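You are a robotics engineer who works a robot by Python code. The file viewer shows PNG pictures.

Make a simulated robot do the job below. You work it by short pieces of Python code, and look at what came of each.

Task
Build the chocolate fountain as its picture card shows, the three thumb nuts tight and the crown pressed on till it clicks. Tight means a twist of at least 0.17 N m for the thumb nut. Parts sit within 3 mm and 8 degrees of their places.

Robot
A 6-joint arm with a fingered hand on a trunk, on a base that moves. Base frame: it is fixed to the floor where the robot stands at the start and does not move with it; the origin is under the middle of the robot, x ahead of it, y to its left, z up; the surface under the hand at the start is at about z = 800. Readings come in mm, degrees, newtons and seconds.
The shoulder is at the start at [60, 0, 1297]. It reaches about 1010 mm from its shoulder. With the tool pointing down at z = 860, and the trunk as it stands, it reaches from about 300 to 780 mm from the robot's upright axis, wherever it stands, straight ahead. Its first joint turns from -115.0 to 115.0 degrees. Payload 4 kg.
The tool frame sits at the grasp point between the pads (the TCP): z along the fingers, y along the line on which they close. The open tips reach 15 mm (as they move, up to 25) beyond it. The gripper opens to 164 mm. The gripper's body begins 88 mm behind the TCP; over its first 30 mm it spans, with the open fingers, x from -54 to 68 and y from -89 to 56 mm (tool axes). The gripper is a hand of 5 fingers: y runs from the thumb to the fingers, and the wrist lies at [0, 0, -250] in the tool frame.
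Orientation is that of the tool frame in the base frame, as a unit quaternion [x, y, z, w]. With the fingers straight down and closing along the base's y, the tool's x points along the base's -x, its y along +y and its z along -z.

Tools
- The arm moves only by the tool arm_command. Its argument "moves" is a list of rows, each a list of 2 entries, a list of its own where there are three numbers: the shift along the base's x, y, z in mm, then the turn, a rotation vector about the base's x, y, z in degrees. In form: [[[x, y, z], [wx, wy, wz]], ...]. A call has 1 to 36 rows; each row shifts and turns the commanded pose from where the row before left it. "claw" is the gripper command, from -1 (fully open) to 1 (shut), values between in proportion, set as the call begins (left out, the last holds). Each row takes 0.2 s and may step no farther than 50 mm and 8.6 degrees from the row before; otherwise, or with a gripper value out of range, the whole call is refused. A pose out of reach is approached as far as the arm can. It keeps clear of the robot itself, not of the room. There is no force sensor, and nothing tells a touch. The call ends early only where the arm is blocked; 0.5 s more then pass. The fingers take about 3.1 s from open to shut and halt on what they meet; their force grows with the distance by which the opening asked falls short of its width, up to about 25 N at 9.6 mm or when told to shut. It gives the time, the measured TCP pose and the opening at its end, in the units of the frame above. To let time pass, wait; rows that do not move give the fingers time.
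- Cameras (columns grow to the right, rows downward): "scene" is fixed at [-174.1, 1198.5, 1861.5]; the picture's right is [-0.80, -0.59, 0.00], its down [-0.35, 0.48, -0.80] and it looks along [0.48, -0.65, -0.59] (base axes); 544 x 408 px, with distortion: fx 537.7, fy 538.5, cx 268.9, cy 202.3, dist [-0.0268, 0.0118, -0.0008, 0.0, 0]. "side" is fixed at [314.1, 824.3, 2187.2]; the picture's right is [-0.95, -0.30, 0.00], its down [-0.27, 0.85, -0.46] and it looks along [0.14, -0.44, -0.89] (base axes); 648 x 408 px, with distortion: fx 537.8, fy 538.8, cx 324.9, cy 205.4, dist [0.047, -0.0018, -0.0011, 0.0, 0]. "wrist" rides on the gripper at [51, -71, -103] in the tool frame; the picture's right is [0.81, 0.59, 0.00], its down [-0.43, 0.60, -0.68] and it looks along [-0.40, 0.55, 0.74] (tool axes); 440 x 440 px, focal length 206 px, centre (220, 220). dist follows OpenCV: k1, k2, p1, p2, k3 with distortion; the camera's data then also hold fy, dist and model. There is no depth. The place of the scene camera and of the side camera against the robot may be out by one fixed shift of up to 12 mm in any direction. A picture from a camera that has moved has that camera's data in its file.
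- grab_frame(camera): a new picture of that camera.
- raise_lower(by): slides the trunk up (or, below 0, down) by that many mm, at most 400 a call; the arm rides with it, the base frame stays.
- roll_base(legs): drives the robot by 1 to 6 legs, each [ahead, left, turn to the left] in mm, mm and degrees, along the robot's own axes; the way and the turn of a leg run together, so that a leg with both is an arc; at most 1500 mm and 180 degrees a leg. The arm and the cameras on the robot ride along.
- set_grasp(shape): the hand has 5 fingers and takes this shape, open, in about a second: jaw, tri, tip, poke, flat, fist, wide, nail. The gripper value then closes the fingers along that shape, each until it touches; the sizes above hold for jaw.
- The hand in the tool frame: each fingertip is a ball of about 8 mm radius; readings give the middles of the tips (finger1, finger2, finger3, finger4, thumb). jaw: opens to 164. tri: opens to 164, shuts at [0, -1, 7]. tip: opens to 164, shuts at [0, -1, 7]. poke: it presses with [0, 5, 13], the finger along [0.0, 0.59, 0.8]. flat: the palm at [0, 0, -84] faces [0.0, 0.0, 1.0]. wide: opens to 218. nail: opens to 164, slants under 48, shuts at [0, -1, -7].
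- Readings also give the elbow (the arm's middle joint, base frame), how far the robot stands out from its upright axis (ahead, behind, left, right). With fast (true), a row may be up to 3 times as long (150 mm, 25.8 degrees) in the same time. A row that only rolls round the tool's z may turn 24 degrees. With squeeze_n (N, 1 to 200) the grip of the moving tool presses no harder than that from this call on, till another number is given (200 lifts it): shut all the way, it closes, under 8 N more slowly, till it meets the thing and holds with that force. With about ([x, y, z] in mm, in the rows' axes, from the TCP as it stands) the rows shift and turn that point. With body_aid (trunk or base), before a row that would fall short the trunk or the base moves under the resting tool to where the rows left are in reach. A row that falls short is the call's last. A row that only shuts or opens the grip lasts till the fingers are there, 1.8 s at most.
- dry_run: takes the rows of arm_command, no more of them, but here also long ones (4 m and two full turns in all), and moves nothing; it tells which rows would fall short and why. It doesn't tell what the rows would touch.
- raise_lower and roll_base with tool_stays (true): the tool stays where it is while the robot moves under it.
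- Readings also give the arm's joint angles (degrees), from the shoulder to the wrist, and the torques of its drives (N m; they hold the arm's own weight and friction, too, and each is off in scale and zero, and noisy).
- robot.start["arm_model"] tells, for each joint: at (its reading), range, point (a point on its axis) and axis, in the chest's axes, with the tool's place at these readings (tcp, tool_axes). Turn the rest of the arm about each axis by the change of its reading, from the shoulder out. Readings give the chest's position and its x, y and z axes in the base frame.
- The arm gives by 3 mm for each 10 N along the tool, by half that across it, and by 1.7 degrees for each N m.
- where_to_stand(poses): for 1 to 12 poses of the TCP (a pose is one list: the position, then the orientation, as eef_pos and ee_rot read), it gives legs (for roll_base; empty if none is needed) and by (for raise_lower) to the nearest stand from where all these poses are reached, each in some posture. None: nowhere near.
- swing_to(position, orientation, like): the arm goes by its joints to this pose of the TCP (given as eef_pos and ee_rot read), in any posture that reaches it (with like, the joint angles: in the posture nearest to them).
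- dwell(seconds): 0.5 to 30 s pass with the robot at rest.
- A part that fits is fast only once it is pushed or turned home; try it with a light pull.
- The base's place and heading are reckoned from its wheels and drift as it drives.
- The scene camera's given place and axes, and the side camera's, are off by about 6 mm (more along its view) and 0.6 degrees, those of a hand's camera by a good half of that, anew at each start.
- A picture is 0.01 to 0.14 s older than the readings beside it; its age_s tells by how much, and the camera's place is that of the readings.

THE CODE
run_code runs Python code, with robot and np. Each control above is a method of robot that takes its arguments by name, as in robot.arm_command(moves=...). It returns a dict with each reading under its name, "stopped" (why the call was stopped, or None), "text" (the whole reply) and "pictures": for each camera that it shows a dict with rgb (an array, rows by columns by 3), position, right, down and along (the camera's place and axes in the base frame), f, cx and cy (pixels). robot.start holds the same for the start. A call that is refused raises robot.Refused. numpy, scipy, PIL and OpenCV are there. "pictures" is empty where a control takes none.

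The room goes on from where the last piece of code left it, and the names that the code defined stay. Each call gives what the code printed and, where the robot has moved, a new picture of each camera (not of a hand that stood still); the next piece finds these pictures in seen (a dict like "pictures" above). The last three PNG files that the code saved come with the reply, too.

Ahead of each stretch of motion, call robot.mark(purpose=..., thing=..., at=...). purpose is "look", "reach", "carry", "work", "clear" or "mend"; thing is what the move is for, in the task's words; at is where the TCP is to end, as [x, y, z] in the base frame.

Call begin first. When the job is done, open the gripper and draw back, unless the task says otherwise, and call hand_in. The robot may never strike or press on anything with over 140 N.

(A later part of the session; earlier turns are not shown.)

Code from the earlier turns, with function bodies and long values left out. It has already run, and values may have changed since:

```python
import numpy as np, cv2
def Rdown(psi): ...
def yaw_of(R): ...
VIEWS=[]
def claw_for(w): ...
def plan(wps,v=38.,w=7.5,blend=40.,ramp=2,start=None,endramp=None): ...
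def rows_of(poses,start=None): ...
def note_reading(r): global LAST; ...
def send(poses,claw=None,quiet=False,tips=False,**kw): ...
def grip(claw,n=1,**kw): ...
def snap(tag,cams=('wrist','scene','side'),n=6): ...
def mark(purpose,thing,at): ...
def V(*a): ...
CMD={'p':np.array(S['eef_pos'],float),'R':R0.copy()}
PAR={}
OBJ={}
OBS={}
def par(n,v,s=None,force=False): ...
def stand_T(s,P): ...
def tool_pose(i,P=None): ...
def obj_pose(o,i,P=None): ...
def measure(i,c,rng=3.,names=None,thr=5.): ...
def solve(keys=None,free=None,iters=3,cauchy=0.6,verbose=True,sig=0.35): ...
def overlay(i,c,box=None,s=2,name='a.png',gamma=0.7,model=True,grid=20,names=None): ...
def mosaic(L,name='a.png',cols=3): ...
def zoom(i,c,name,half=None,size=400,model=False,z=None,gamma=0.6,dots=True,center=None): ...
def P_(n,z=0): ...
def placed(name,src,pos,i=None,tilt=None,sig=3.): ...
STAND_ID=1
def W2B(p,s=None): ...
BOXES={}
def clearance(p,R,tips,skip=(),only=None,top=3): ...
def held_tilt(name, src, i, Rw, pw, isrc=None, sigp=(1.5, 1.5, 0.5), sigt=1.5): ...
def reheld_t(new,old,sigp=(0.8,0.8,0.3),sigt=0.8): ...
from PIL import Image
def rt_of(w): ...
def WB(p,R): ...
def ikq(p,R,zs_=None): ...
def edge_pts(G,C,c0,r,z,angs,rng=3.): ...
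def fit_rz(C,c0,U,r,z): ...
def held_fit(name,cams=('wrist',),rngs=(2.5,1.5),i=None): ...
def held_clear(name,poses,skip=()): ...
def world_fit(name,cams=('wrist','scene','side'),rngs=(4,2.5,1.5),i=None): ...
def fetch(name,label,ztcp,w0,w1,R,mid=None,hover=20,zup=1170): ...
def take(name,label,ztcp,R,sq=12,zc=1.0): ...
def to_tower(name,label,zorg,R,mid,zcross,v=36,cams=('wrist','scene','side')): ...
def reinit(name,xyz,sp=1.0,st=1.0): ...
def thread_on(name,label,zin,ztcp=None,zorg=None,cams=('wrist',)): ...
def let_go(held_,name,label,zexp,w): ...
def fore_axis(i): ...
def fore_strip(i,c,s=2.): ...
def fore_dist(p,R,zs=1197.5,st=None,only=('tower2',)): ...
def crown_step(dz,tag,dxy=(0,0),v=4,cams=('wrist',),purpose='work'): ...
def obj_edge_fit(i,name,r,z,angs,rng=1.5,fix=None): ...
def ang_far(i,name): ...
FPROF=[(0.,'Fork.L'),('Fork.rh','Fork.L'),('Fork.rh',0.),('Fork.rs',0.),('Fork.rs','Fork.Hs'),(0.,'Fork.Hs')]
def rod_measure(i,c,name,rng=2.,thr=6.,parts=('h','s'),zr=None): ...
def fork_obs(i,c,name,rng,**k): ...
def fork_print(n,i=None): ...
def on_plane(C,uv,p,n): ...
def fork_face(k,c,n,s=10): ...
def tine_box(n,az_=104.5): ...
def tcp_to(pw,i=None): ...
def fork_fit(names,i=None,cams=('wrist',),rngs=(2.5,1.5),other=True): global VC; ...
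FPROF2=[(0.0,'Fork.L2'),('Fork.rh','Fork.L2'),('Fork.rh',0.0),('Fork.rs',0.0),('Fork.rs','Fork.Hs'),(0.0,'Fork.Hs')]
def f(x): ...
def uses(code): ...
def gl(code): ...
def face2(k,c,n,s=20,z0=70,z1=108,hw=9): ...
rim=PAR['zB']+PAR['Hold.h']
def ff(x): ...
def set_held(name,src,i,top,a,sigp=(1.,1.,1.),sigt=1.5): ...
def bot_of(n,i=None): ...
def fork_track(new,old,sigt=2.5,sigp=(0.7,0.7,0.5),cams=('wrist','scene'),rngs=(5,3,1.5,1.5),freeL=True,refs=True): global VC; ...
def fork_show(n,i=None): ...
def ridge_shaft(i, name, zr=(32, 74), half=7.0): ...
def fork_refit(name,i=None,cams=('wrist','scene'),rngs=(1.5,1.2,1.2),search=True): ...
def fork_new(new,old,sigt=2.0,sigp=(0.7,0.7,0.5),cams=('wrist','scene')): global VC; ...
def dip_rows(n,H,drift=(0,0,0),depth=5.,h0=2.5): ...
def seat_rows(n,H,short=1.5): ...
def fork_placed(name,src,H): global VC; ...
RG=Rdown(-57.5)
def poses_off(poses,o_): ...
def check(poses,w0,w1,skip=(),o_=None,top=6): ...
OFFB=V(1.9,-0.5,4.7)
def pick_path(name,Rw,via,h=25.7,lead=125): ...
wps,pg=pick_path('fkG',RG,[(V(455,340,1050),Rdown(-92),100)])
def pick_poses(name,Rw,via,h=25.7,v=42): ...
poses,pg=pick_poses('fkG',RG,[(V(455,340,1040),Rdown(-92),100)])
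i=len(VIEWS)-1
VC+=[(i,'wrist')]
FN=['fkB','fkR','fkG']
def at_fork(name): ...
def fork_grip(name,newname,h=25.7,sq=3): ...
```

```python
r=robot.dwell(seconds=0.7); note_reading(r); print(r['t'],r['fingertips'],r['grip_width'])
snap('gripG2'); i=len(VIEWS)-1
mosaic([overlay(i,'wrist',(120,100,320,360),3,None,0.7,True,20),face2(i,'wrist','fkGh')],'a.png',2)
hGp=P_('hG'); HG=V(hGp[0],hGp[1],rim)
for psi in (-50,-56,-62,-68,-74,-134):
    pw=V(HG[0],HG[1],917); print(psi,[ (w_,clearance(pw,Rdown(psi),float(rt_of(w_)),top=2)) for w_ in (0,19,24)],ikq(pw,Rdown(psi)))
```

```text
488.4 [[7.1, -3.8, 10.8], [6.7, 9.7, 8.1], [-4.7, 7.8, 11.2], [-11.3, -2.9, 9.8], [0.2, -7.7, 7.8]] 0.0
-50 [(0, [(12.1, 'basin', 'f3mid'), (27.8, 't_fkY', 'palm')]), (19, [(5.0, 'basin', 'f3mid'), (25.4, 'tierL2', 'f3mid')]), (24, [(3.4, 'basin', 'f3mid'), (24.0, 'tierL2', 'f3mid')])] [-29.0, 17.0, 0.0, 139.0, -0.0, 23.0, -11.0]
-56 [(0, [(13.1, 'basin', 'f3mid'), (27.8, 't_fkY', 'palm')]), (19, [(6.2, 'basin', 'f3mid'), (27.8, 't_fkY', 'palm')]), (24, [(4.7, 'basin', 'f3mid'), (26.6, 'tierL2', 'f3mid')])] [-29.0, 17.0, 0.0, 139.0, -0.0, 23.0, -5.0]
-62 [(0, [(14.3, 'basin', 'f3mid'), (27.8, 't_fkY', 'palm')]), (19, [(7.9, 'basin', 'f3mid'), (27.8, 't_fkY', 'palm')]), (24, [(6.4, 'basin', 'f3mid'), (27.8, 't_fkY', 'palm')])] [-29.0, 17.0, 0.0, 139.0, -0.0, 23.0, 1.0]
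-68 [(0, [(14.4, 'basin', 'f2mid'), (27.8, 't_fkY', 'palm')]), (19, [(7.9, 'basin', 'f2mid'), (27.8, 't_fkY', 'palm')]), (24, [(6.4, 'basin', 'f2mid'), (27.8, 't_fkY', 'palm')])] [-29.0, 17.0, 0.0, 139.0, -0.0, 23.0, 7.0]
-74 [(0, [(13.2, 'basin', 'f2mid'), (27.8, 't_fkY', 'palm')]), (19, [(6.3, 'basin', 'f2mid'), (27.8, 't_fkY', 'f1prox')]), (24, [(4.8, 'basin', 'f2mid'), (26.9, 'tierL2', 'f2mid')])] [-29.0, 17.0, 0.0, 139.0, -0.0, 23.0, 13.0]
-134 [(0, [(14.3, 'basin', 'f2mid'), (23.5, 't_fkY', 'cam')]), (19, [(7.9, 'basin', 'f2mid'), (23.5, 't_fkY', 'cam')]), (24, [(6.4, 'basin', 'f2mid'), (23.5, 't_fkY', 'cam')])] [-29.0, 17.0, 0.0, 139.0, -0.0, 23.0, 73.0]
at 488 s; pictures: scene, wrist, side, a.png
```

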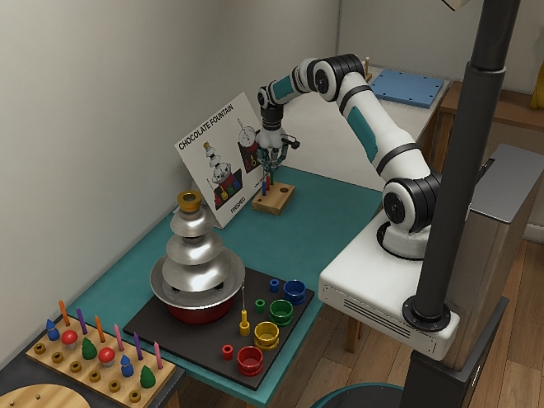

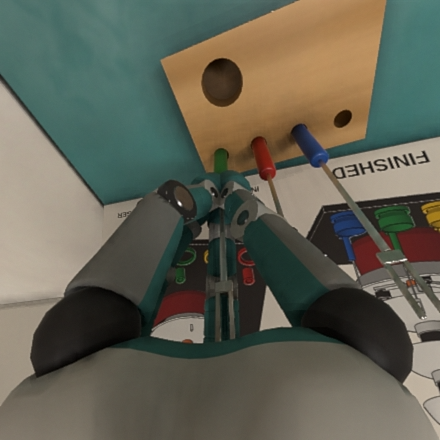

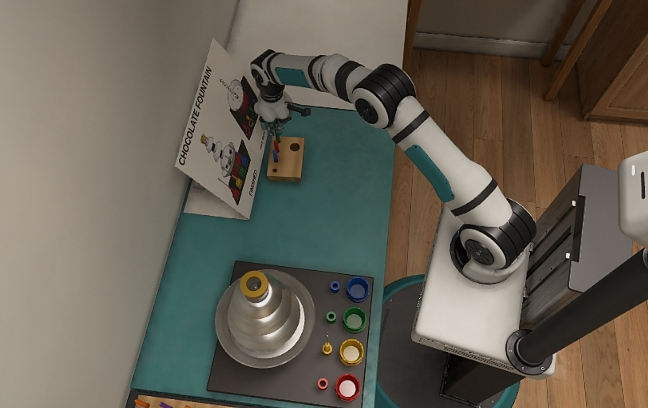

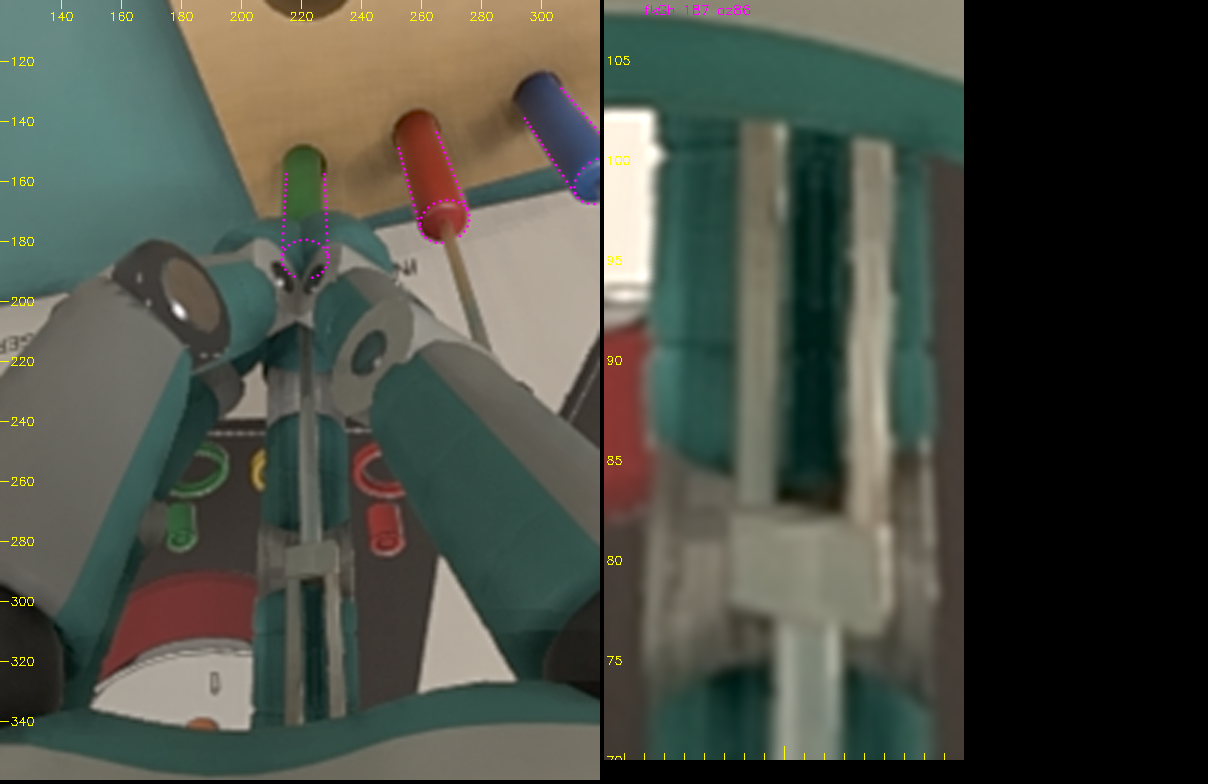

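```python
i=len(VIEWS)-1
OBJ['fkGh']['prof']=FPROF2; OBJ['fkGh']['edges']=[1,2]; OBJ['fkGh']['force']={'scene':[1]}
OFFH=V(1.5,-0.4,4.6)
RH=Rdown(-63)
pc,Rc=WB(V(HG[0],HG[1],rim+75+25+7),RH); pc=pc-OFFH
p_now=CMD['p'].copy()
P1=[(p_now+V(0,0,z_),CMD['R']) for z_ in (4,12,25,43)]
P2=plan([(p_now+V(0,0,108),CMD['R'],35),(V(620,25,1010),CMD['R'],70),(V(465,290,1000),Rc,100),(pc+V(4,-30,26),Rc,40),(pc,Rc)],v=36,ramp=1,endramp=5,start=P1[-1])
poses=P1+P2
print(len(poses),[p.round(0).tolist() for p,R in poses])
print(check(poses,0,0,o_=V(1,-0.5,4)))
print(held_clear('fkGh',poses_off(poses,V(1,-.5,4)))[3:])
print(robot.dry_run(moves=rows_of(poses))['text'])
```

```text
26 [[730.0, -15.0, 903.0], [730.0, -15.0, 911.0], [730.0, -15.0, 924.0], [730.0, -15.0, 942.0], [730.0, -15.0, 960.0], [726.0, -14.0, 993.0], [698.0, -4.0, 1008.0], [666.0, 8.0, 1009.0], [636.0, 26.0, 1009.0], [611.0, 49.0, 1009.0], [590.0, 76.0, 1008.0], [573.0, 106.0, 1007.0], [555.0, 136.0, 1006.0], [538.0, 166.0, 1005.0], [520.0, 195.0, 1004.0], [503.0, 225.0, 1002.0], [487.0, 256.0, 1000.0], [472.0, 286.0, 997.0], [458.0, 318.0, 993.0], [446.0, 349.0, 988.0], [435.0, 382.0, 981.0], [426.0, 408.0, 975.0], [421.0, 429.0, 967.0], [418.0, 443.0, 958.0], [417.0, 452.0, 950.0], [416.0, 456.0, 946.0]]
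[(6.3, 't_fkR', 'f1mid', 3, 0), (8.1, 'fkR', 'f1mid', 0, 0), (20.3, 't_fkB', 'palm', 0, 0), (29.8, 'fkB', 'f1prox', 0, 0), (36.2, 'basin', 'f3dist', 25, 0), (38.7, 't_fkY', 'f1prox', 25, 0)]
[(10.9, 'block'), (22.8, 'fkR'), (22.1, 'fkR'), (18.8, 't_fkR'), (30.3, 'fkR'), (57.4, 'fkR'), (79.0, 'fkB'), (91.2, 'block'), (94.1, 'block'), (104.8, 'block'), (114.0, 'table'), (112.9, 'table'), (111.6, 'table'), (109.5, 'table'), (99.2, 'board'), (72.6, 'hB'), (52.1, 'hB'), (44.1, 'hB'), (40.4, 'hB'), (31.5, 'hG'), (20.3, 'hG'), (12.8, 'hG'), (9.1, 'hG')]
every row is in reach
fingertips at the last pose, as now bent (base frame): [[410.0, 461.0, 940.0], [421.0, 466.0, 943.0], [425.0, 455.0, 940.0], [418.0, 446.0, 941.0], [409.0, 452.0, 943.0]]
at 488 s; pictures: scene, wrist, side
```

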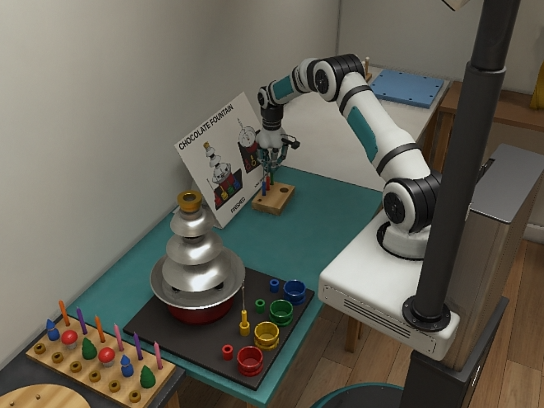

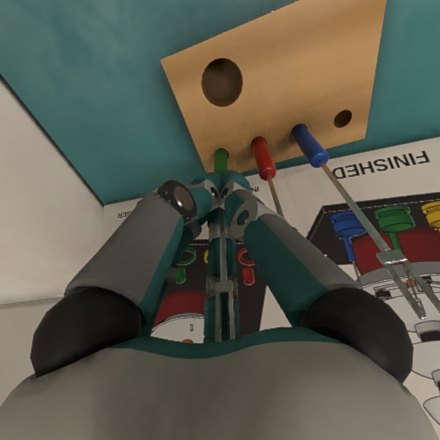

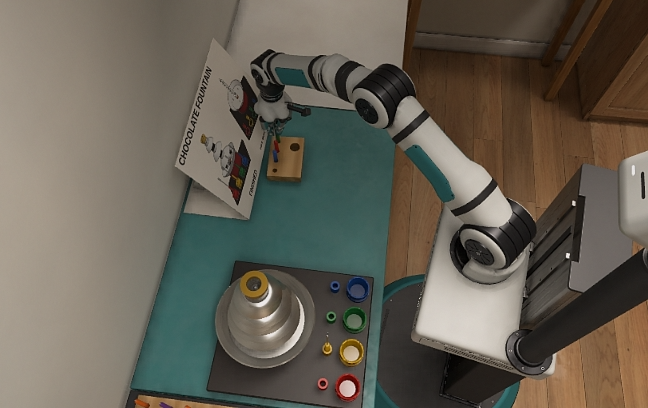

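```python
mark('carry','green fork',W2B(V(HG[0],HG[1],917)))
r=send(P1+[(p_now+V(0,0,56),CMD['R'])],tips=True)
snap('liftG'); i=len(VIEWS)-1
def fork_new2(new,old,sigt=2.5,sigp=(0.7,0.7,0.7),cams=('wrist','scene'),refs=()):
    global VC
    i=len(VIEWS)-1
    reheld_t(new,old,sigp=sigp,sigt=sigt)
    if (i,'wrist') not in VC: VC+=[(i,'wrist')]
    for rng in (3,2,1.5):
        measure(i,'wrist',rng); OBS.pop((i,'wrist',new),None)
        for n in refs: fork_obs(i,'wrist',n,rng)
        solve([kk for kk in OBS if kk[0]==i],free=lambda n:n.split('.')[0]==f'v{i}',verbose=False)
    return fork_refit(new,cams=cams,rngs=(3,2,1.5,1.2))
b,a=fork_new2('fkGh2','fkGh',refs=FN)
def fork_show(n,i=None):
    i=len(VIEWS)-1 if i is None else i
    mosaic([overlay(i,'wrist',(170,110,290,360),3,None,0.7,True,20),face2(i,'wrist',n),zoom(i,'scene',n,half=20,size=480,model=True,z=-60,gamma=0.5),zoom(i,'wrist',n,half=22,size=480,model=False,z=-65,dots=False,gamma=0.5)],'a.png',4)
fork_show('fkGh2')
```

```text
t=489.9 pos=[729.8, -15.2, 959.7] d=[-0.0, 0.0, 4.4] dR=[-0.06, -0.1, 0.02] yaw=-57.6 w=0.0 q=[26.4, 53.5, 0.0, 66.0, -0.1, 60.2, -59.0] tq=[1.14, -27.42, 0.83, -9.72, -0.07, 0.07, 0.0] zs=1197.4 
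   tips [[7.1, -3.8, 10.8], [6.7, 9.7, 8.1], [-3.6, 7.3, 11.1], [-9.8, -2.5, 9.9], [-0.2, -7.6, 8.7]]
shaft 1.43 -0.1 3.7
fkGh2 [731.2  -15.65 933.36] tilt [3.11 3.04] sd [0.52 0.07 0.55 0.06 0.54]
bot [727.33 -19.43 862.26] tcp [731.34 -14.28 959.63] off [0.22 0.39 4.33] axis in tool (deg) [0.64 4.27] grip pt [-0.77  0.44  8.83]
at 490 s; pictures: scene, wrist, side, a.png
```

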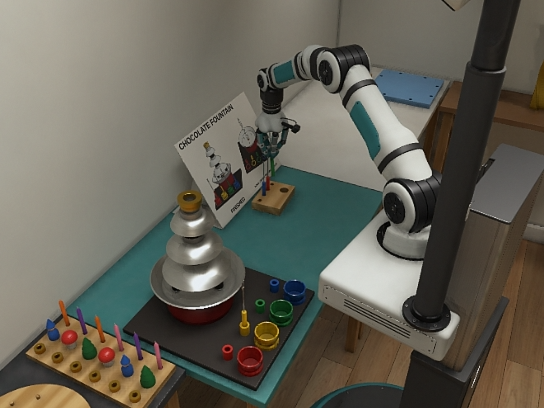

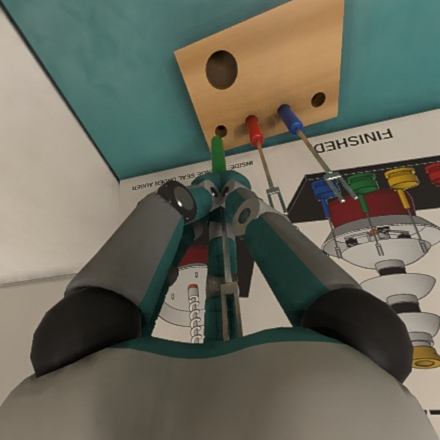

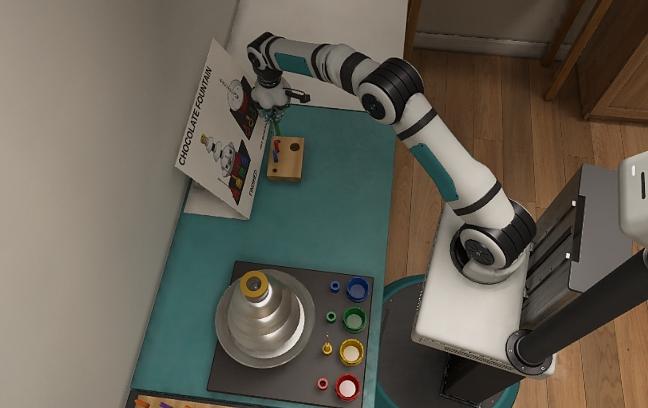

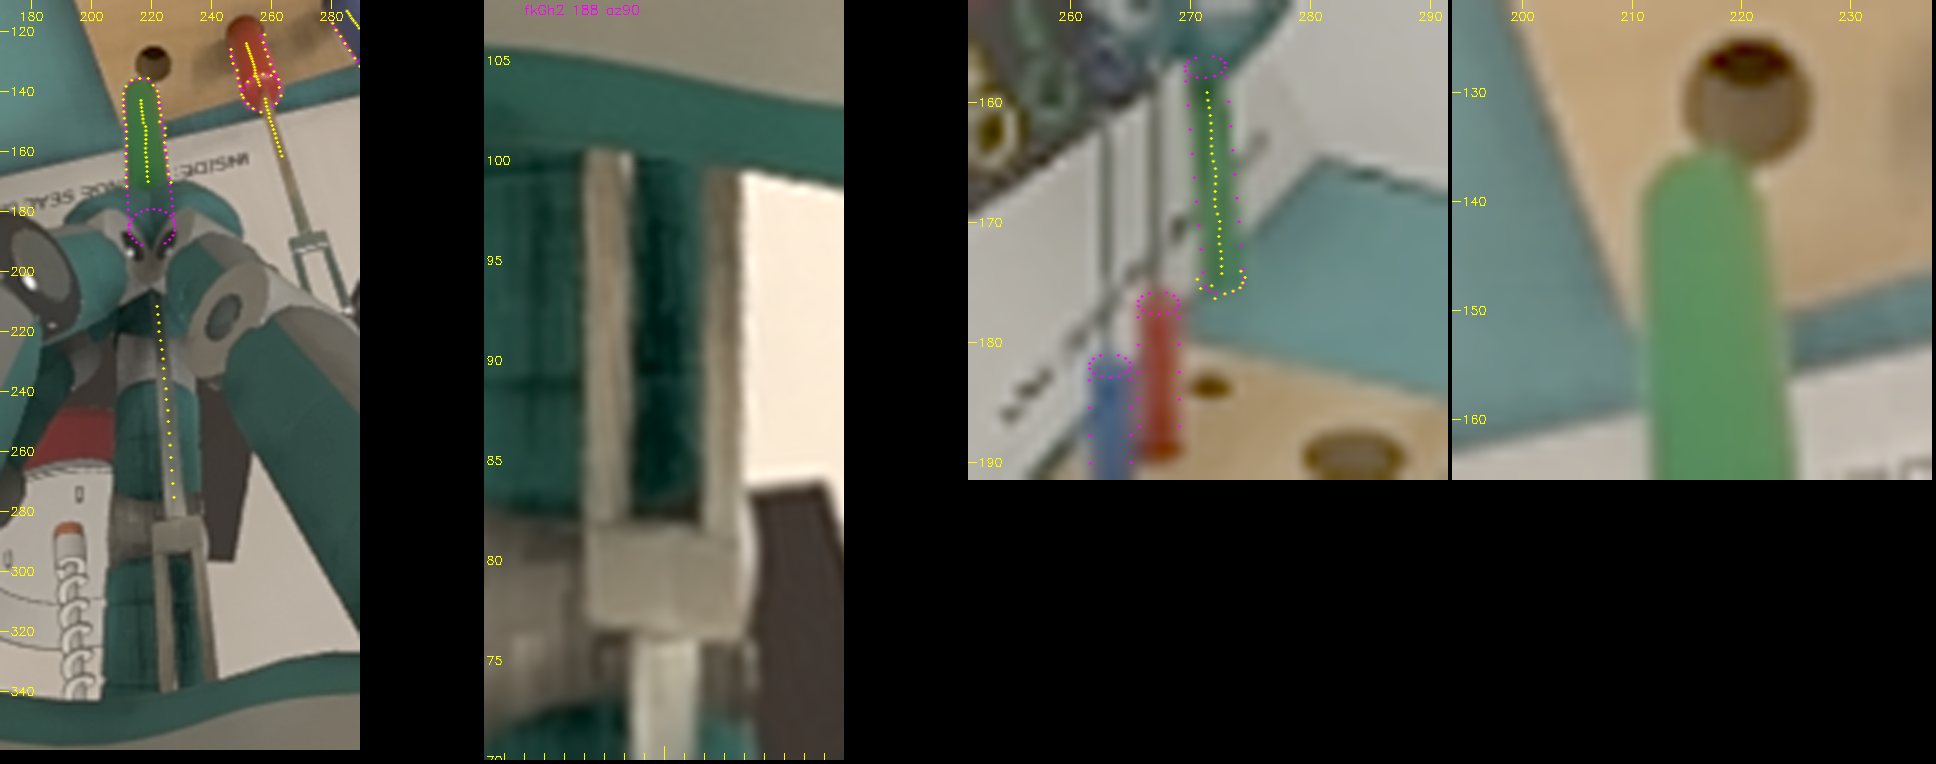

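```python
pc2=pc+V(2,2,1)
poses=plan([(p_now+V(0,0,108),CMD['R'],30),(V(620,25,1010),CMD['R'],70),(V(465,290,1000),Rc,100),(pc2+V(4,-30,26),Rc,40),(pc2,Rc)],v=36,ramp=2,endramp=5)
print(check(poses,0,0,o_=V(1,-0.3,4.3),top=3)); print(min(held_clear('fkGh2',poses_off(poses,V(1,-.3,4.3)))[:-3]))
r=send(poses,tips=True)
snap('overG'); i=len(VIEWS)-1
b,a=fork_new2('fkGh3','fkGh2',sigt=4); print('vs hole',(b-HG).round(2))
fork_show('fkGh3')
```

```text
[(6.3, 't_fkR', 'f1mid', 0, 0), (19.3, 'fkR', 'f1dist', 0, 0), (34.3, 't_fkB', 'f1mid', 0, 0)]
(18.9, 't_fkR')
t=495.2 pos=[418.0, 457.2, 951.0] d=[-0.3, -0.9, 3.6] dR=[0.04, -0.16, 0.64] yaw=-62.5 w=0.0 q=[-29.4, 11.5, 0.0, 139.4, 0.2, 28.9, 1.7] tq=[1.35, -12.1, 0.55, -6.33, 0.05, 0.09, 0.06] zs=1198.1 
   tips [[7.1, -3.8, 10.8], [6.7, 9.7, 8.1], [-3.6, 7.3, 11.1], [-9.8, -2.5, 9.9], [-0.2, -7.6, 8.7]]
shaft 1.32 -0.2 1.5
fkGh3 [418.86 456.71 925.24] tilt [4.36 3.46] sd [0.6  0.07 0.52 0.07 0.62]
bot [413.43 452.4  854.28] tcp [419.36 458.05 951.43] off [1.11 0.29 4.06] axis in tool (deg) [1.15 5.68] grip pt [-0.66  0.57  8.77]
vs hole [-4.33 -2.96 10.31]
at 495 s; pictures: scene, wrist, side, a.png
```

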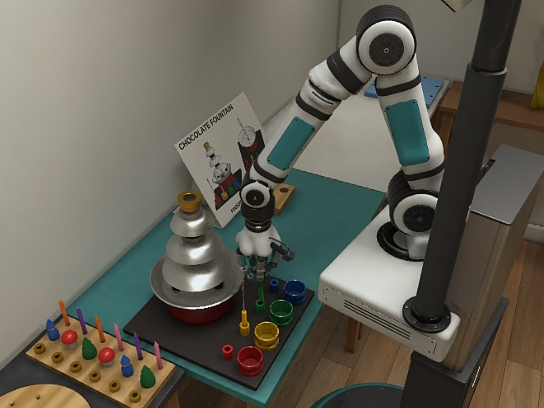

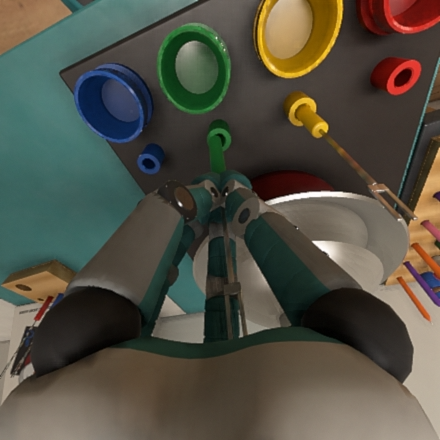

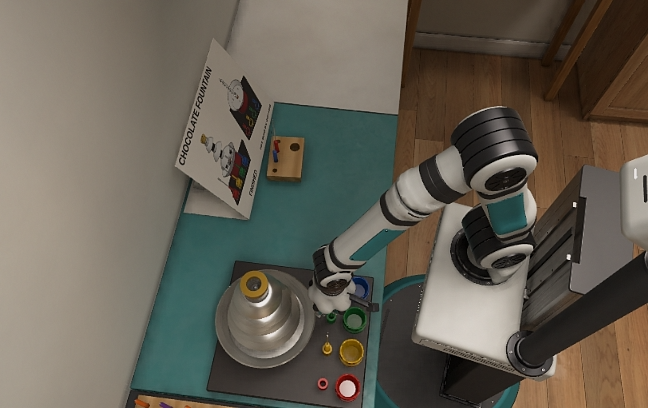

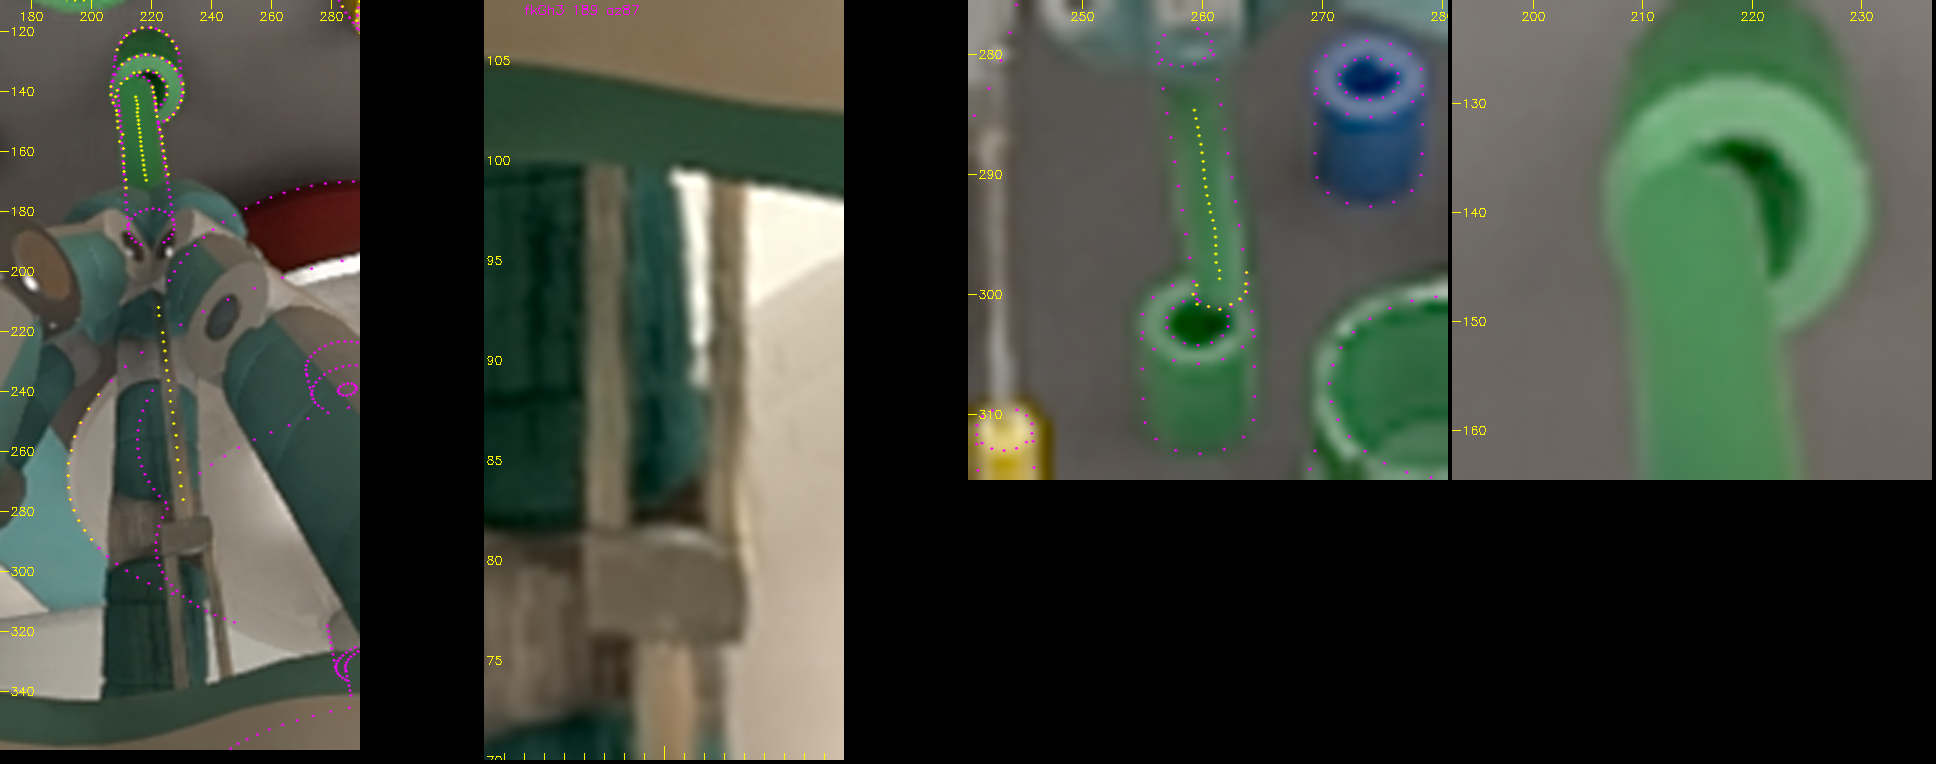

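```python
poses=dip_rows('fkGh3',HG,drift=(-0.4,0,0),h0=5.5,depth=4.); print([ (p-CMD['p']).round(2) for p,R in poses])
r=send(poses,tips=True)
snap('dipG'); i=len(VIEWS)-1
b,a=fork_new2('fkGh4','fkGh3',sigt=2); print('vs hole',(b-HG).round(2))
fork_show('fkGh4')
```

```text
[array([ 2.57,  3.43, -4.81]), array([ 4.44,  3.01, -9.56]), array([  6.31,   2.6 , -14.31])]
t=496.1 pos=[424.2, 460.5, 938.0] d=[-0.4, -0.2, 4.9] dR=[0.04, -0.16, 0.64] yaw=-62.5 w=0.0 q=[-29.3, 14.6, 0.0, 138.2, 0.2, 27.0, 1.6] tq=[0.72, -13.7, 0.66, -5.64, -0.02, -0.03, 0.05] zs=1198.1 
   tips [[7.1, -3.8, 10.8], [6.7, 9.7, 8.1], [-3.6, 7.3, 11.1], [-9.8, -2.5, 9.9], [-0.2, -7.6, 8.7]]
shaft 1.28 -0.5 -0.0
fkGh4 [424.54 459.36 910.83] tilt [6.26 3.21] sd [0.58 0.08 0.7  0.09 0.77]
bot [416.75 455.37 840.07] tcp [425.48 460.69 937.01] off [0.93 0.31 3.95] axis in tool (deg) [0.06 7.16] grip pt [-0.77  0.68  8.81]
vs hole [-1.01  0.01 -3.9 ]
at 496 s; pictures: scene, wrist, side, a.png
```

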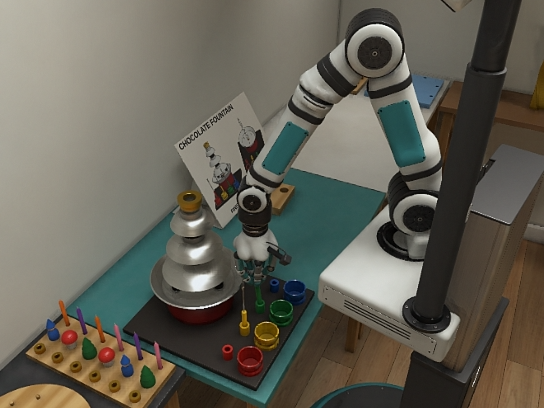

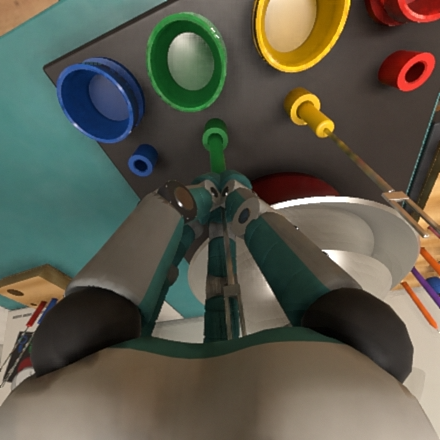

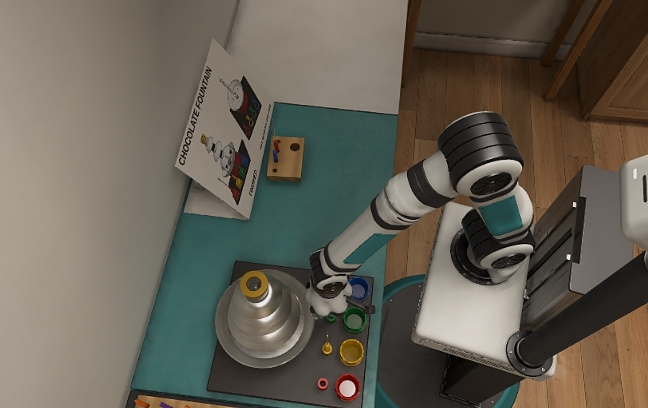

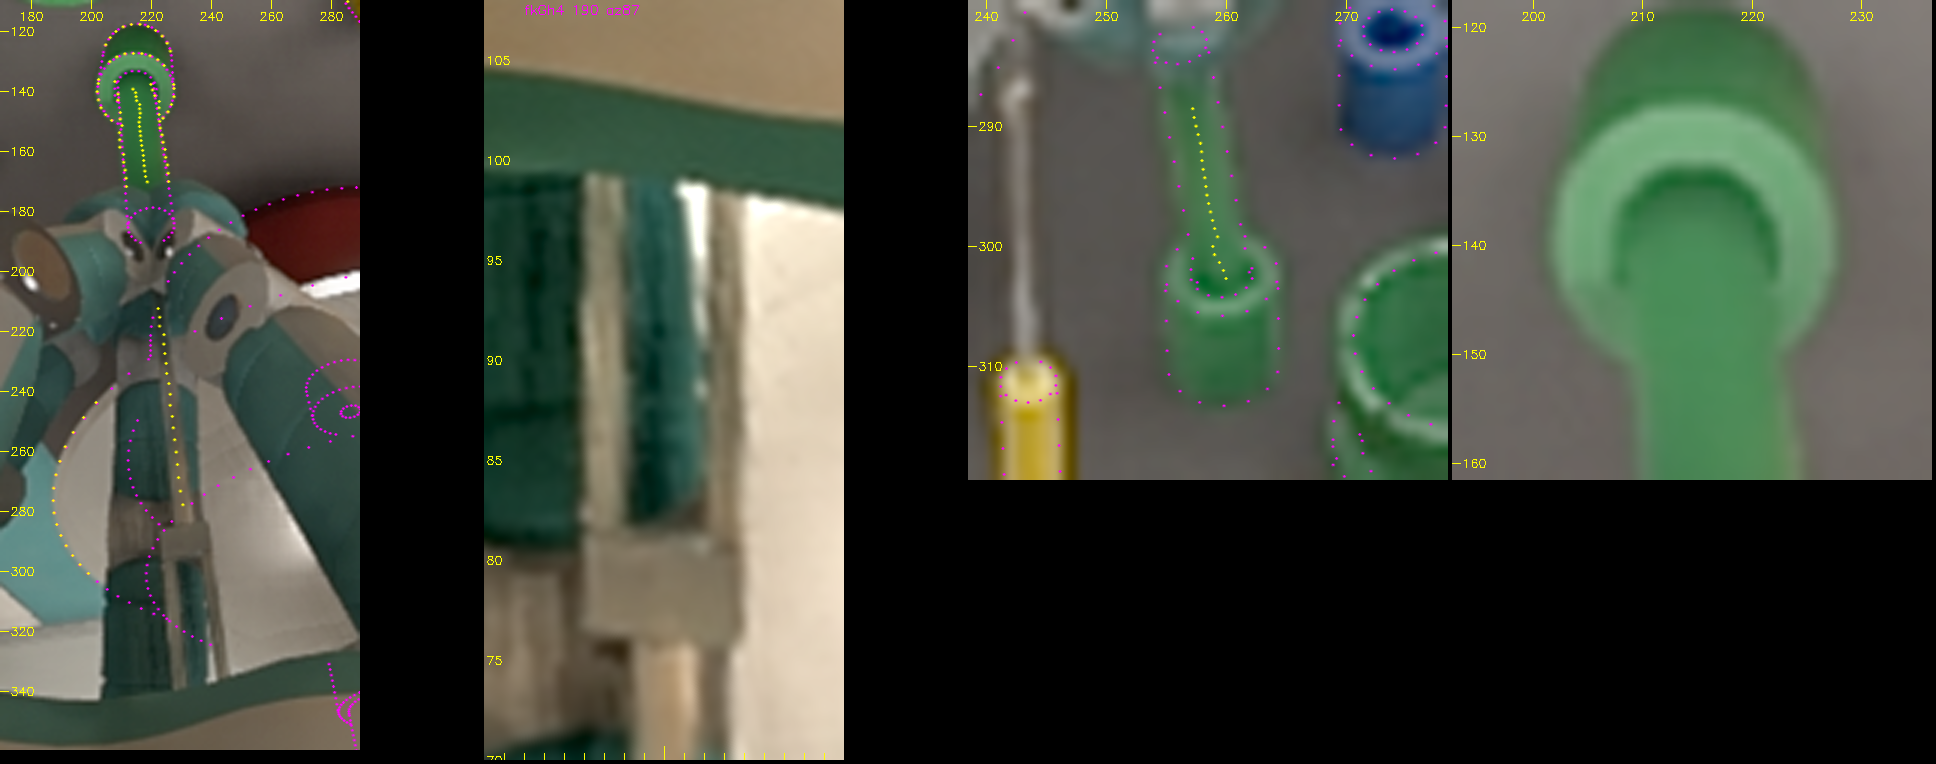

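```python
for k in (189,190):
    for rng in (2,1.5): fork_obs(k,'wrist','fkY2',rng); fork_obs(k,'scene','fkY2',rng); solve([kk for kk in OBS if kk[2]=='fkY2'],free=lambda n:n.split('.')[0]=='fkY2',verbose=False)
fork_print('fkY2')
ZT=PAR['fkY2.z']
def seat_rows(n,H,short=0.5):
    i=len(VIEWS)-1; b,a=bot_of(n,i); R_,p_=obj_pose(OBJ[n],i); g_=p_+17.5*a; Rs,ts=stand_T(STAND_ID,PAR)
    d=V(H[0]-g_[0],H[1]-g_[1],0); dz=(ZT+short+17.5)-g_[2]
    return [(CMD['p']+Rs.T@(d*f1+V(0,0,dz*f2)),CMD['R']) for f1,f2 in ((0.5,0.15),(0.95,0.45),(1,0.8),(1,1))]
poses=seat_rows('fkGh4',HG); print([ (p-CMD['p']).round(2) for p,R in poses])
print(check(poses,0,0,top=2))
r=send(poses,tips=True)
snap('seatG'); i=len(VIEWS)-1
b,a=fork_new2('fkGh5','fkGh4',sigt=4,refs=['fkY2']); print('vs hole',(b-HG).round(2))
fork_show('fkGh5')
```

```text
fkY2 [403.18 536.24 890.38] tilt [ 0.08 -0.12] sd [0.06 0.06 0.25 0.08 0.08]
[array([-4.35, -2.48, -2.97]), array([-8.27, -4.71, -8.92]), array([ -8.7 ,  -4.96, -15.86]), array([ -8.7 ,  -4.96, -19.82])]
[(15.2, 'basin', 'f3mid', 3, 0), (27.5, 't_fkY', 'palm', 3, 0)]
t=497.4 pos=[415.5, 456.3, 918.6] d=[-0.4, 0.6, 5.4] dR=[0.04, -0.16, 0.64] yaw=-62.5 w=0.0 q=[-29.3, 16.9, 0.0, 139.8, 0.2, 23.1, 1.6] tq=[1.46, -11.88, 0.12, -4.91, 0.02, -0.09, -0.06] zs=1198.1 
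   tips [[7.1, -3.8, 10.8], [6.7, 9.7, 8.1], [-3.6, 7.3, 11.1], [-9.8, -2.5, 9.9], [-0.2, -7.6, 8.7]]
shaft 1.31 -0.2 -4.8
fkGh5 [416.26 455.14 891.17] tilt [-0.62 -0.14] sd [0.65 0.1  0.7  0.11 1.13]
bot [417.03 455.32 819.87] tcp [416.82 455.45 917.35] off [0.96 0.06 4.11] axis in tool (deg) [ 0.22 -0.46] grip pt [ 0.02 -0.85  8.68]
vs hole [ -0.73  -0.04 -24.1 ]
at 497 s; pictures: scene, wrist, side, a.png
```

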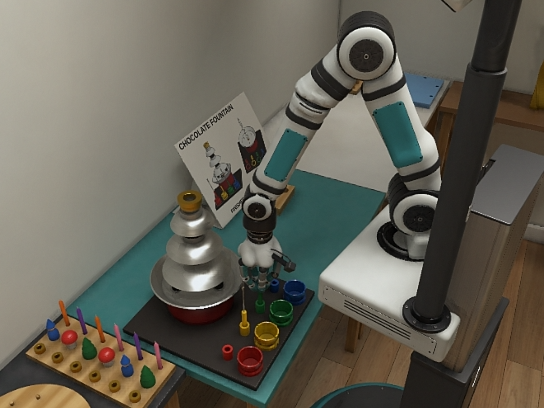

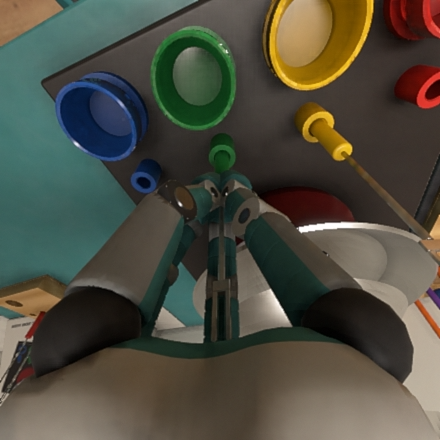

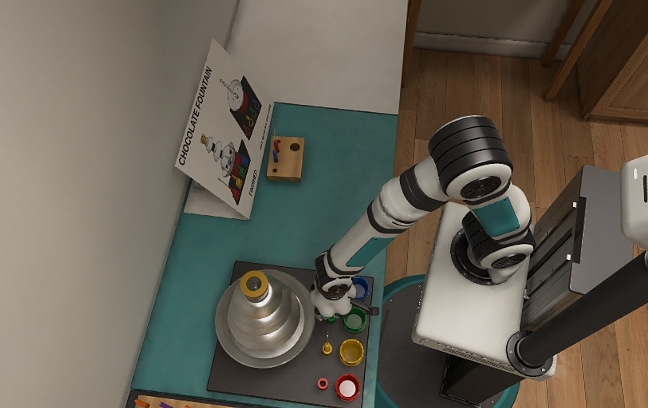

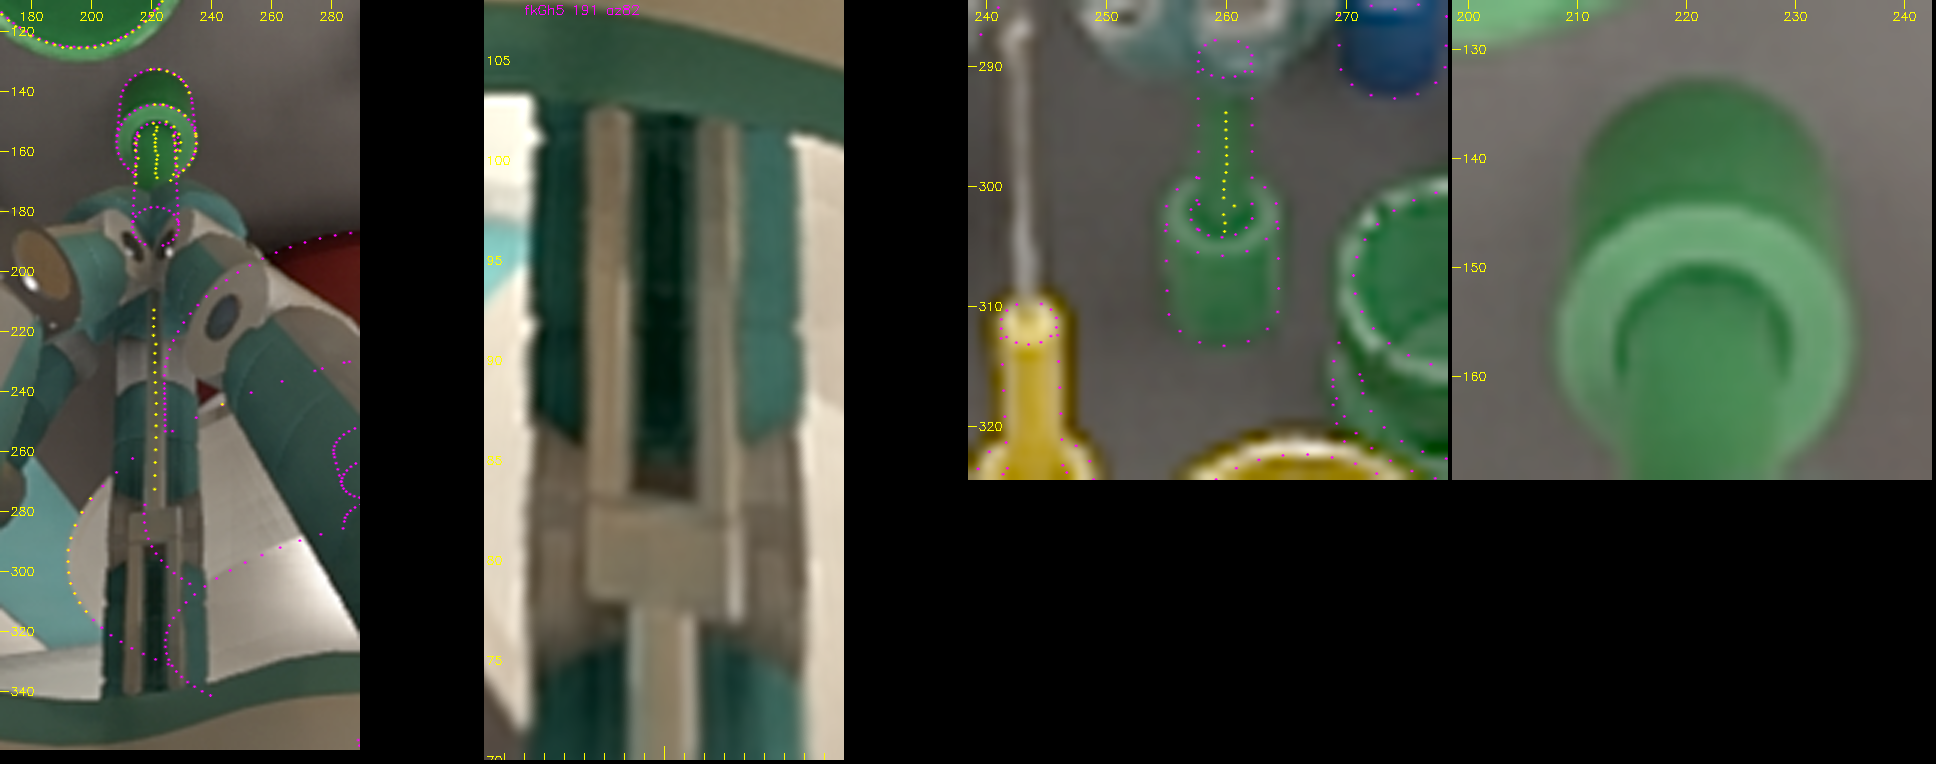

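```python
def fork_release(name,src,Hh,w=24):
    global VC
    r=grip(claw_for(w),1,squeeze_n=25)
    snap('rel'+name); i=len(VIEWS)-1
    placed(name,src,[Hh[0],Hh[1],ZT],tilt=1.0,sig=0.7); OBJ[name]['prof']=FPROF; OBJ[name]['edges']=[]; OBJ[name].pop('force',None)
    VC+=[(i,'wrist')]
    for rng in (3,2,1.5):
        measure(i,'wrist',rng); OBS.pop((i,'wrist',name),None); solve([kk for kk in OBS if kk[0]==i],free=lambda n:n.split('.')[0]==f'v{i}',verbose=False)
    (v,o0,o1),e=ridge_shaft(i,name); print('shaft offset',round(v,2),round(o0,1),round(o1,1))
    M=face2(i,'wrist',name); OBJ[name]['edges']=[2]; tine_box(name,100.)
    return abs(o1)<2.5 and v>0.7,M
def fork_rise(Hh,z=1024):
    poses=plan([(tcp_to(V(Hh[0]-0.2,Hh[1],935)),CMD['R'],5),(tcp_to(V(Hh[0]-0.2,Hh[1],z)),CMD['R'])],v=36,ramp=2,endramp=1)
    print(check(poses,24,24,top=3))
    return send(poses)
def fork_after(name):
    global VC
    snap('up'+name); i=len(VIEWS)-1; VC+=[(i,'wrist')]
    for rng in (3,2,1.5):
        measure(i,'wrist',rng); OBS.pop((i,'wrist',name),None); solve([kk for kk in OBS if kk[0]==i],free=lambda n:n.split('.')[0]==f'v{i}',verbose=False)
    par(name+'.z',ZT,2.,force=True)
    fork_fit([name],cams=('wrist','scene'),rngs=(2.5,1.5,1.5),other=False); tine_box(name,100.)
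    return [overlay(i,'wrist',(190,100,250,200),7,None,0.7,True,20),zoom(i,'scene',name,half=40,size=700,model=True,z=20)]
mark('clear','green fork',W2B(V(HG[0],HG[1],1024)))
ok,M=fork_release('fkG2','fkGh5',HG)
if ok:
    fork_rise(HG); mosaic([M]+fork_after('fkG2'),'a.png',3) if False else Image.fromarray(np.hstack([x_[:700] for x_ in [M]+fork_after('fkG2')])).save('a.png')
else: Image.fromarray(M).save('a.png')
```

```text
t=498.7 pos=[417.1, 454.1, 916.6] d=[1.2, -1.6, 3.4] dR=[0.04, -0.16, 0.64] yaw=-62.5 w=24.4 q=[-29.2, 17.0, 0.0, 139.7, 0.2, 23.0, 1.5] tq=[0.66, -13.48, 0.35, -4.65, -0.01, -0.01, -0.01] zs=1198.1 
   tips [[18.5, -5.8, 7.1], [12.1, 17.6, 6.1], [-12.4, 15.9, 6.5], [-18.3, -5.0, 7.1], [0.0, -20.0, 5.8]]
shaft offset 1.2 0.9 0.7
[(6.1, 't_fkG', 'f2dist', 2, 24), (8.3, 'fkG2', 'f3dist', 0, 24), (13.8, 'basin', 'f3dist', 0, 24)]
t=500.1 pos=[415.6, 456.3, 1024.0] d=[-0.6, 0.6, 4.0] dR=[0.04, -0.16, 0.64] yaw=-62.5 w=24.4 q=[-29.3, -0.3, 0.0, 138.5, 0.1, 41.5, 1.7] tq=[0.91, -9.03, 0.69, -7.79, -0.1, 0.05, 0.08] zs=1198.1 
fkG2 [418.   455.66 891.46] tilt [ 0.   -0.16] sd [0.29 0.15 1.03 0.2  0.43]
tcp [ 416.6   455.99 1024.98] off [0.37 0.61 4.93]
at 500 s; pictures: scene, wrist, side, a.png
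```

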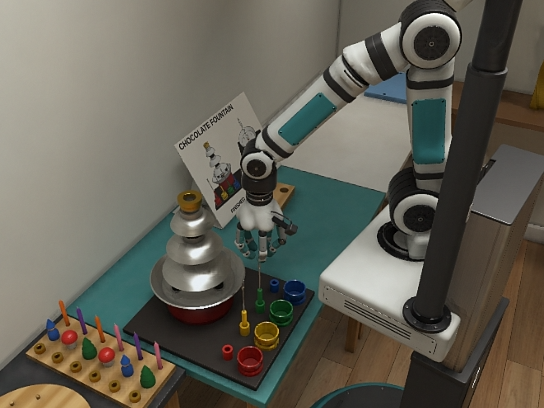

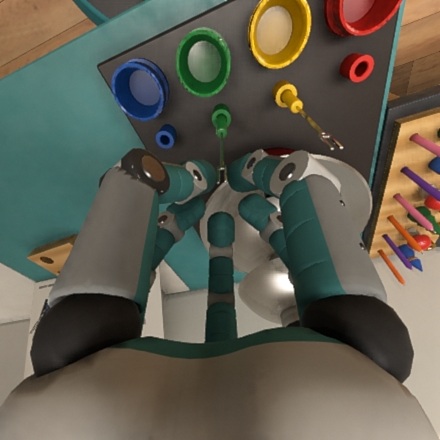

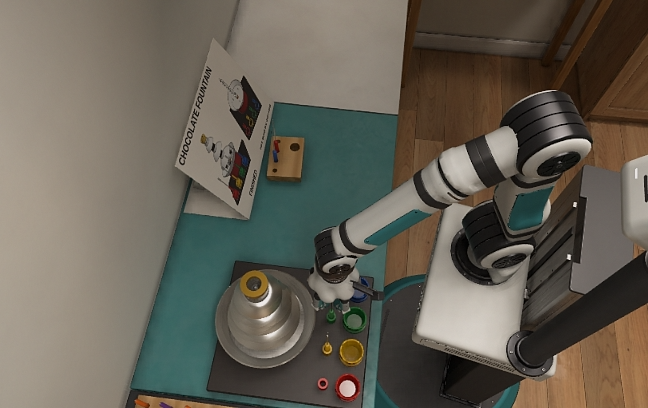

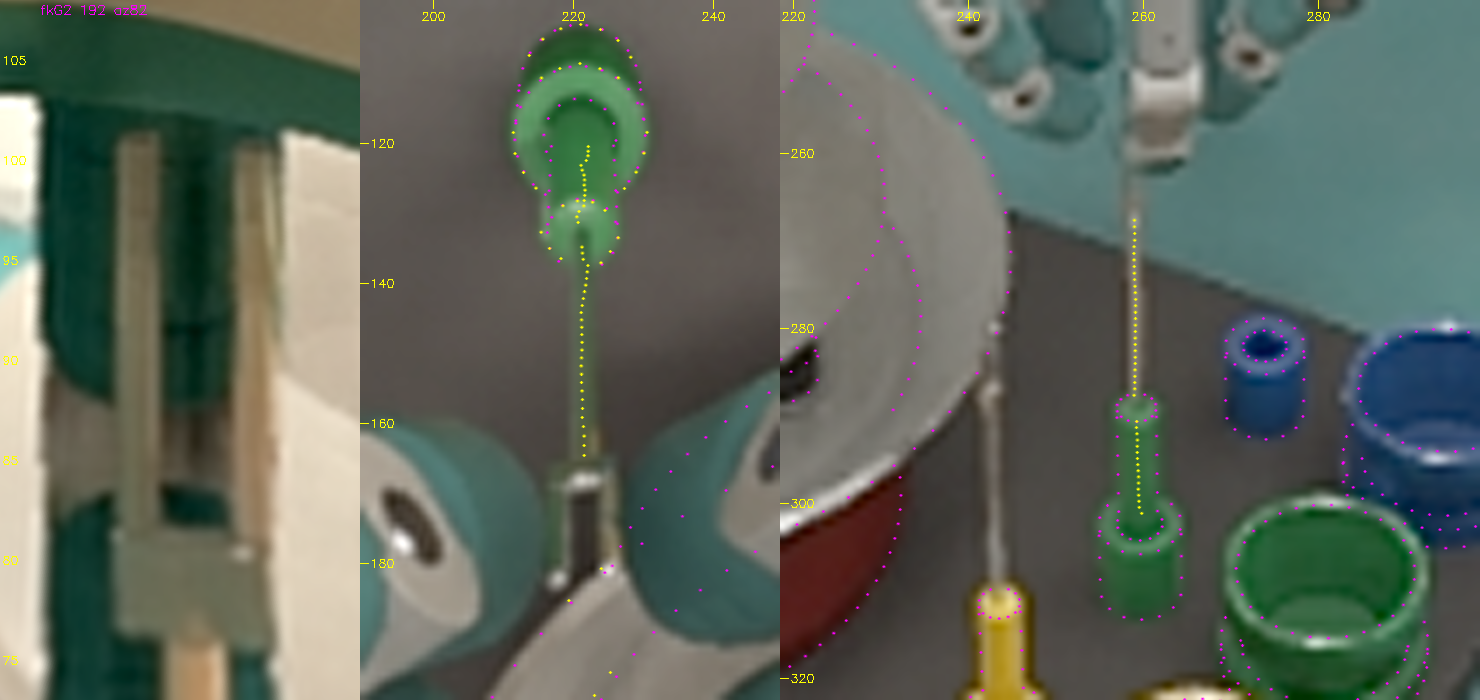

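```python
OFFB=V(0.6,-0.7,3.4)
poses,pg=pick_poses('fkR',RG,[(V(480,300,1034),Rdown(-61),100)])
ck=check(poses,24,24,o_=V(0.6,-0.3,4.)); print(ck)
dr=robot.dry_run(moves=rows_of(poses))['text']; print(dr[:60])
assert ck[0][0]>5 and 'every row is in reach' in dr
mark('reach','red fork',pg+OFFB)
r=send(poses,tips=True)
snap('atR'); i=len(VIEWS)-1; VC+=[(i,'wrist')]
at_fork('fkR')
```

```text
[(5.6, 't_fkR', 'f4dist', 17, 24), (7.3, 't_fkB', 'f1dist', 18, 24), (8.2, 'fkR', 'f4dist', 22, 24), (9.1, 'fkB', 'f1dist', 19, 24), (17.4, 't_fkG', 'f1dist', 0, 24), (42.8, 'fkG2', 'f1dist', 0, 24)]
every row is in reach
fingertips at the last pose, as now be
t=505.7 pos=[721.0, 16.6, 903.4] d=[0.1, -1.1, 4.6] dR=[0.04, -0.41, 0.17] yaw=-57.5 w=24.4 q=[24.4, 54.8, 0.0, 72.6, 0.2, 52.1, -57.2] tq=[0.76, -27.57, 0.21, -8.2, -0.12, -0.04, -0.03] zs=1197.1 
   tips [[18.5, -5.8, 7.1], [12.0, 16.6, 6.6], [-12.4, 15.9, 6.5], [-18.3, -5.0, 7.1], [0.0, -20.0, 5.8]]
fkB [714.23  50.64 876.86] tilt [-0.    0.09] sd [0.04 0.04 0.31 0.06 0.06]
fkR [722.72  17.4  876.76] tilt [-0.   0.2] sd [0.06 0.04 0.33 0.07 0.09]
tcp [722.78  17.92 903.03] off [ 0.69 -0.32  4.23]
18 [-0.31 -0.33  8.27]
102 [ -0.45   0.18 -75.73]
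at 506 s; pictures: scene, wrist, side, a.png
```

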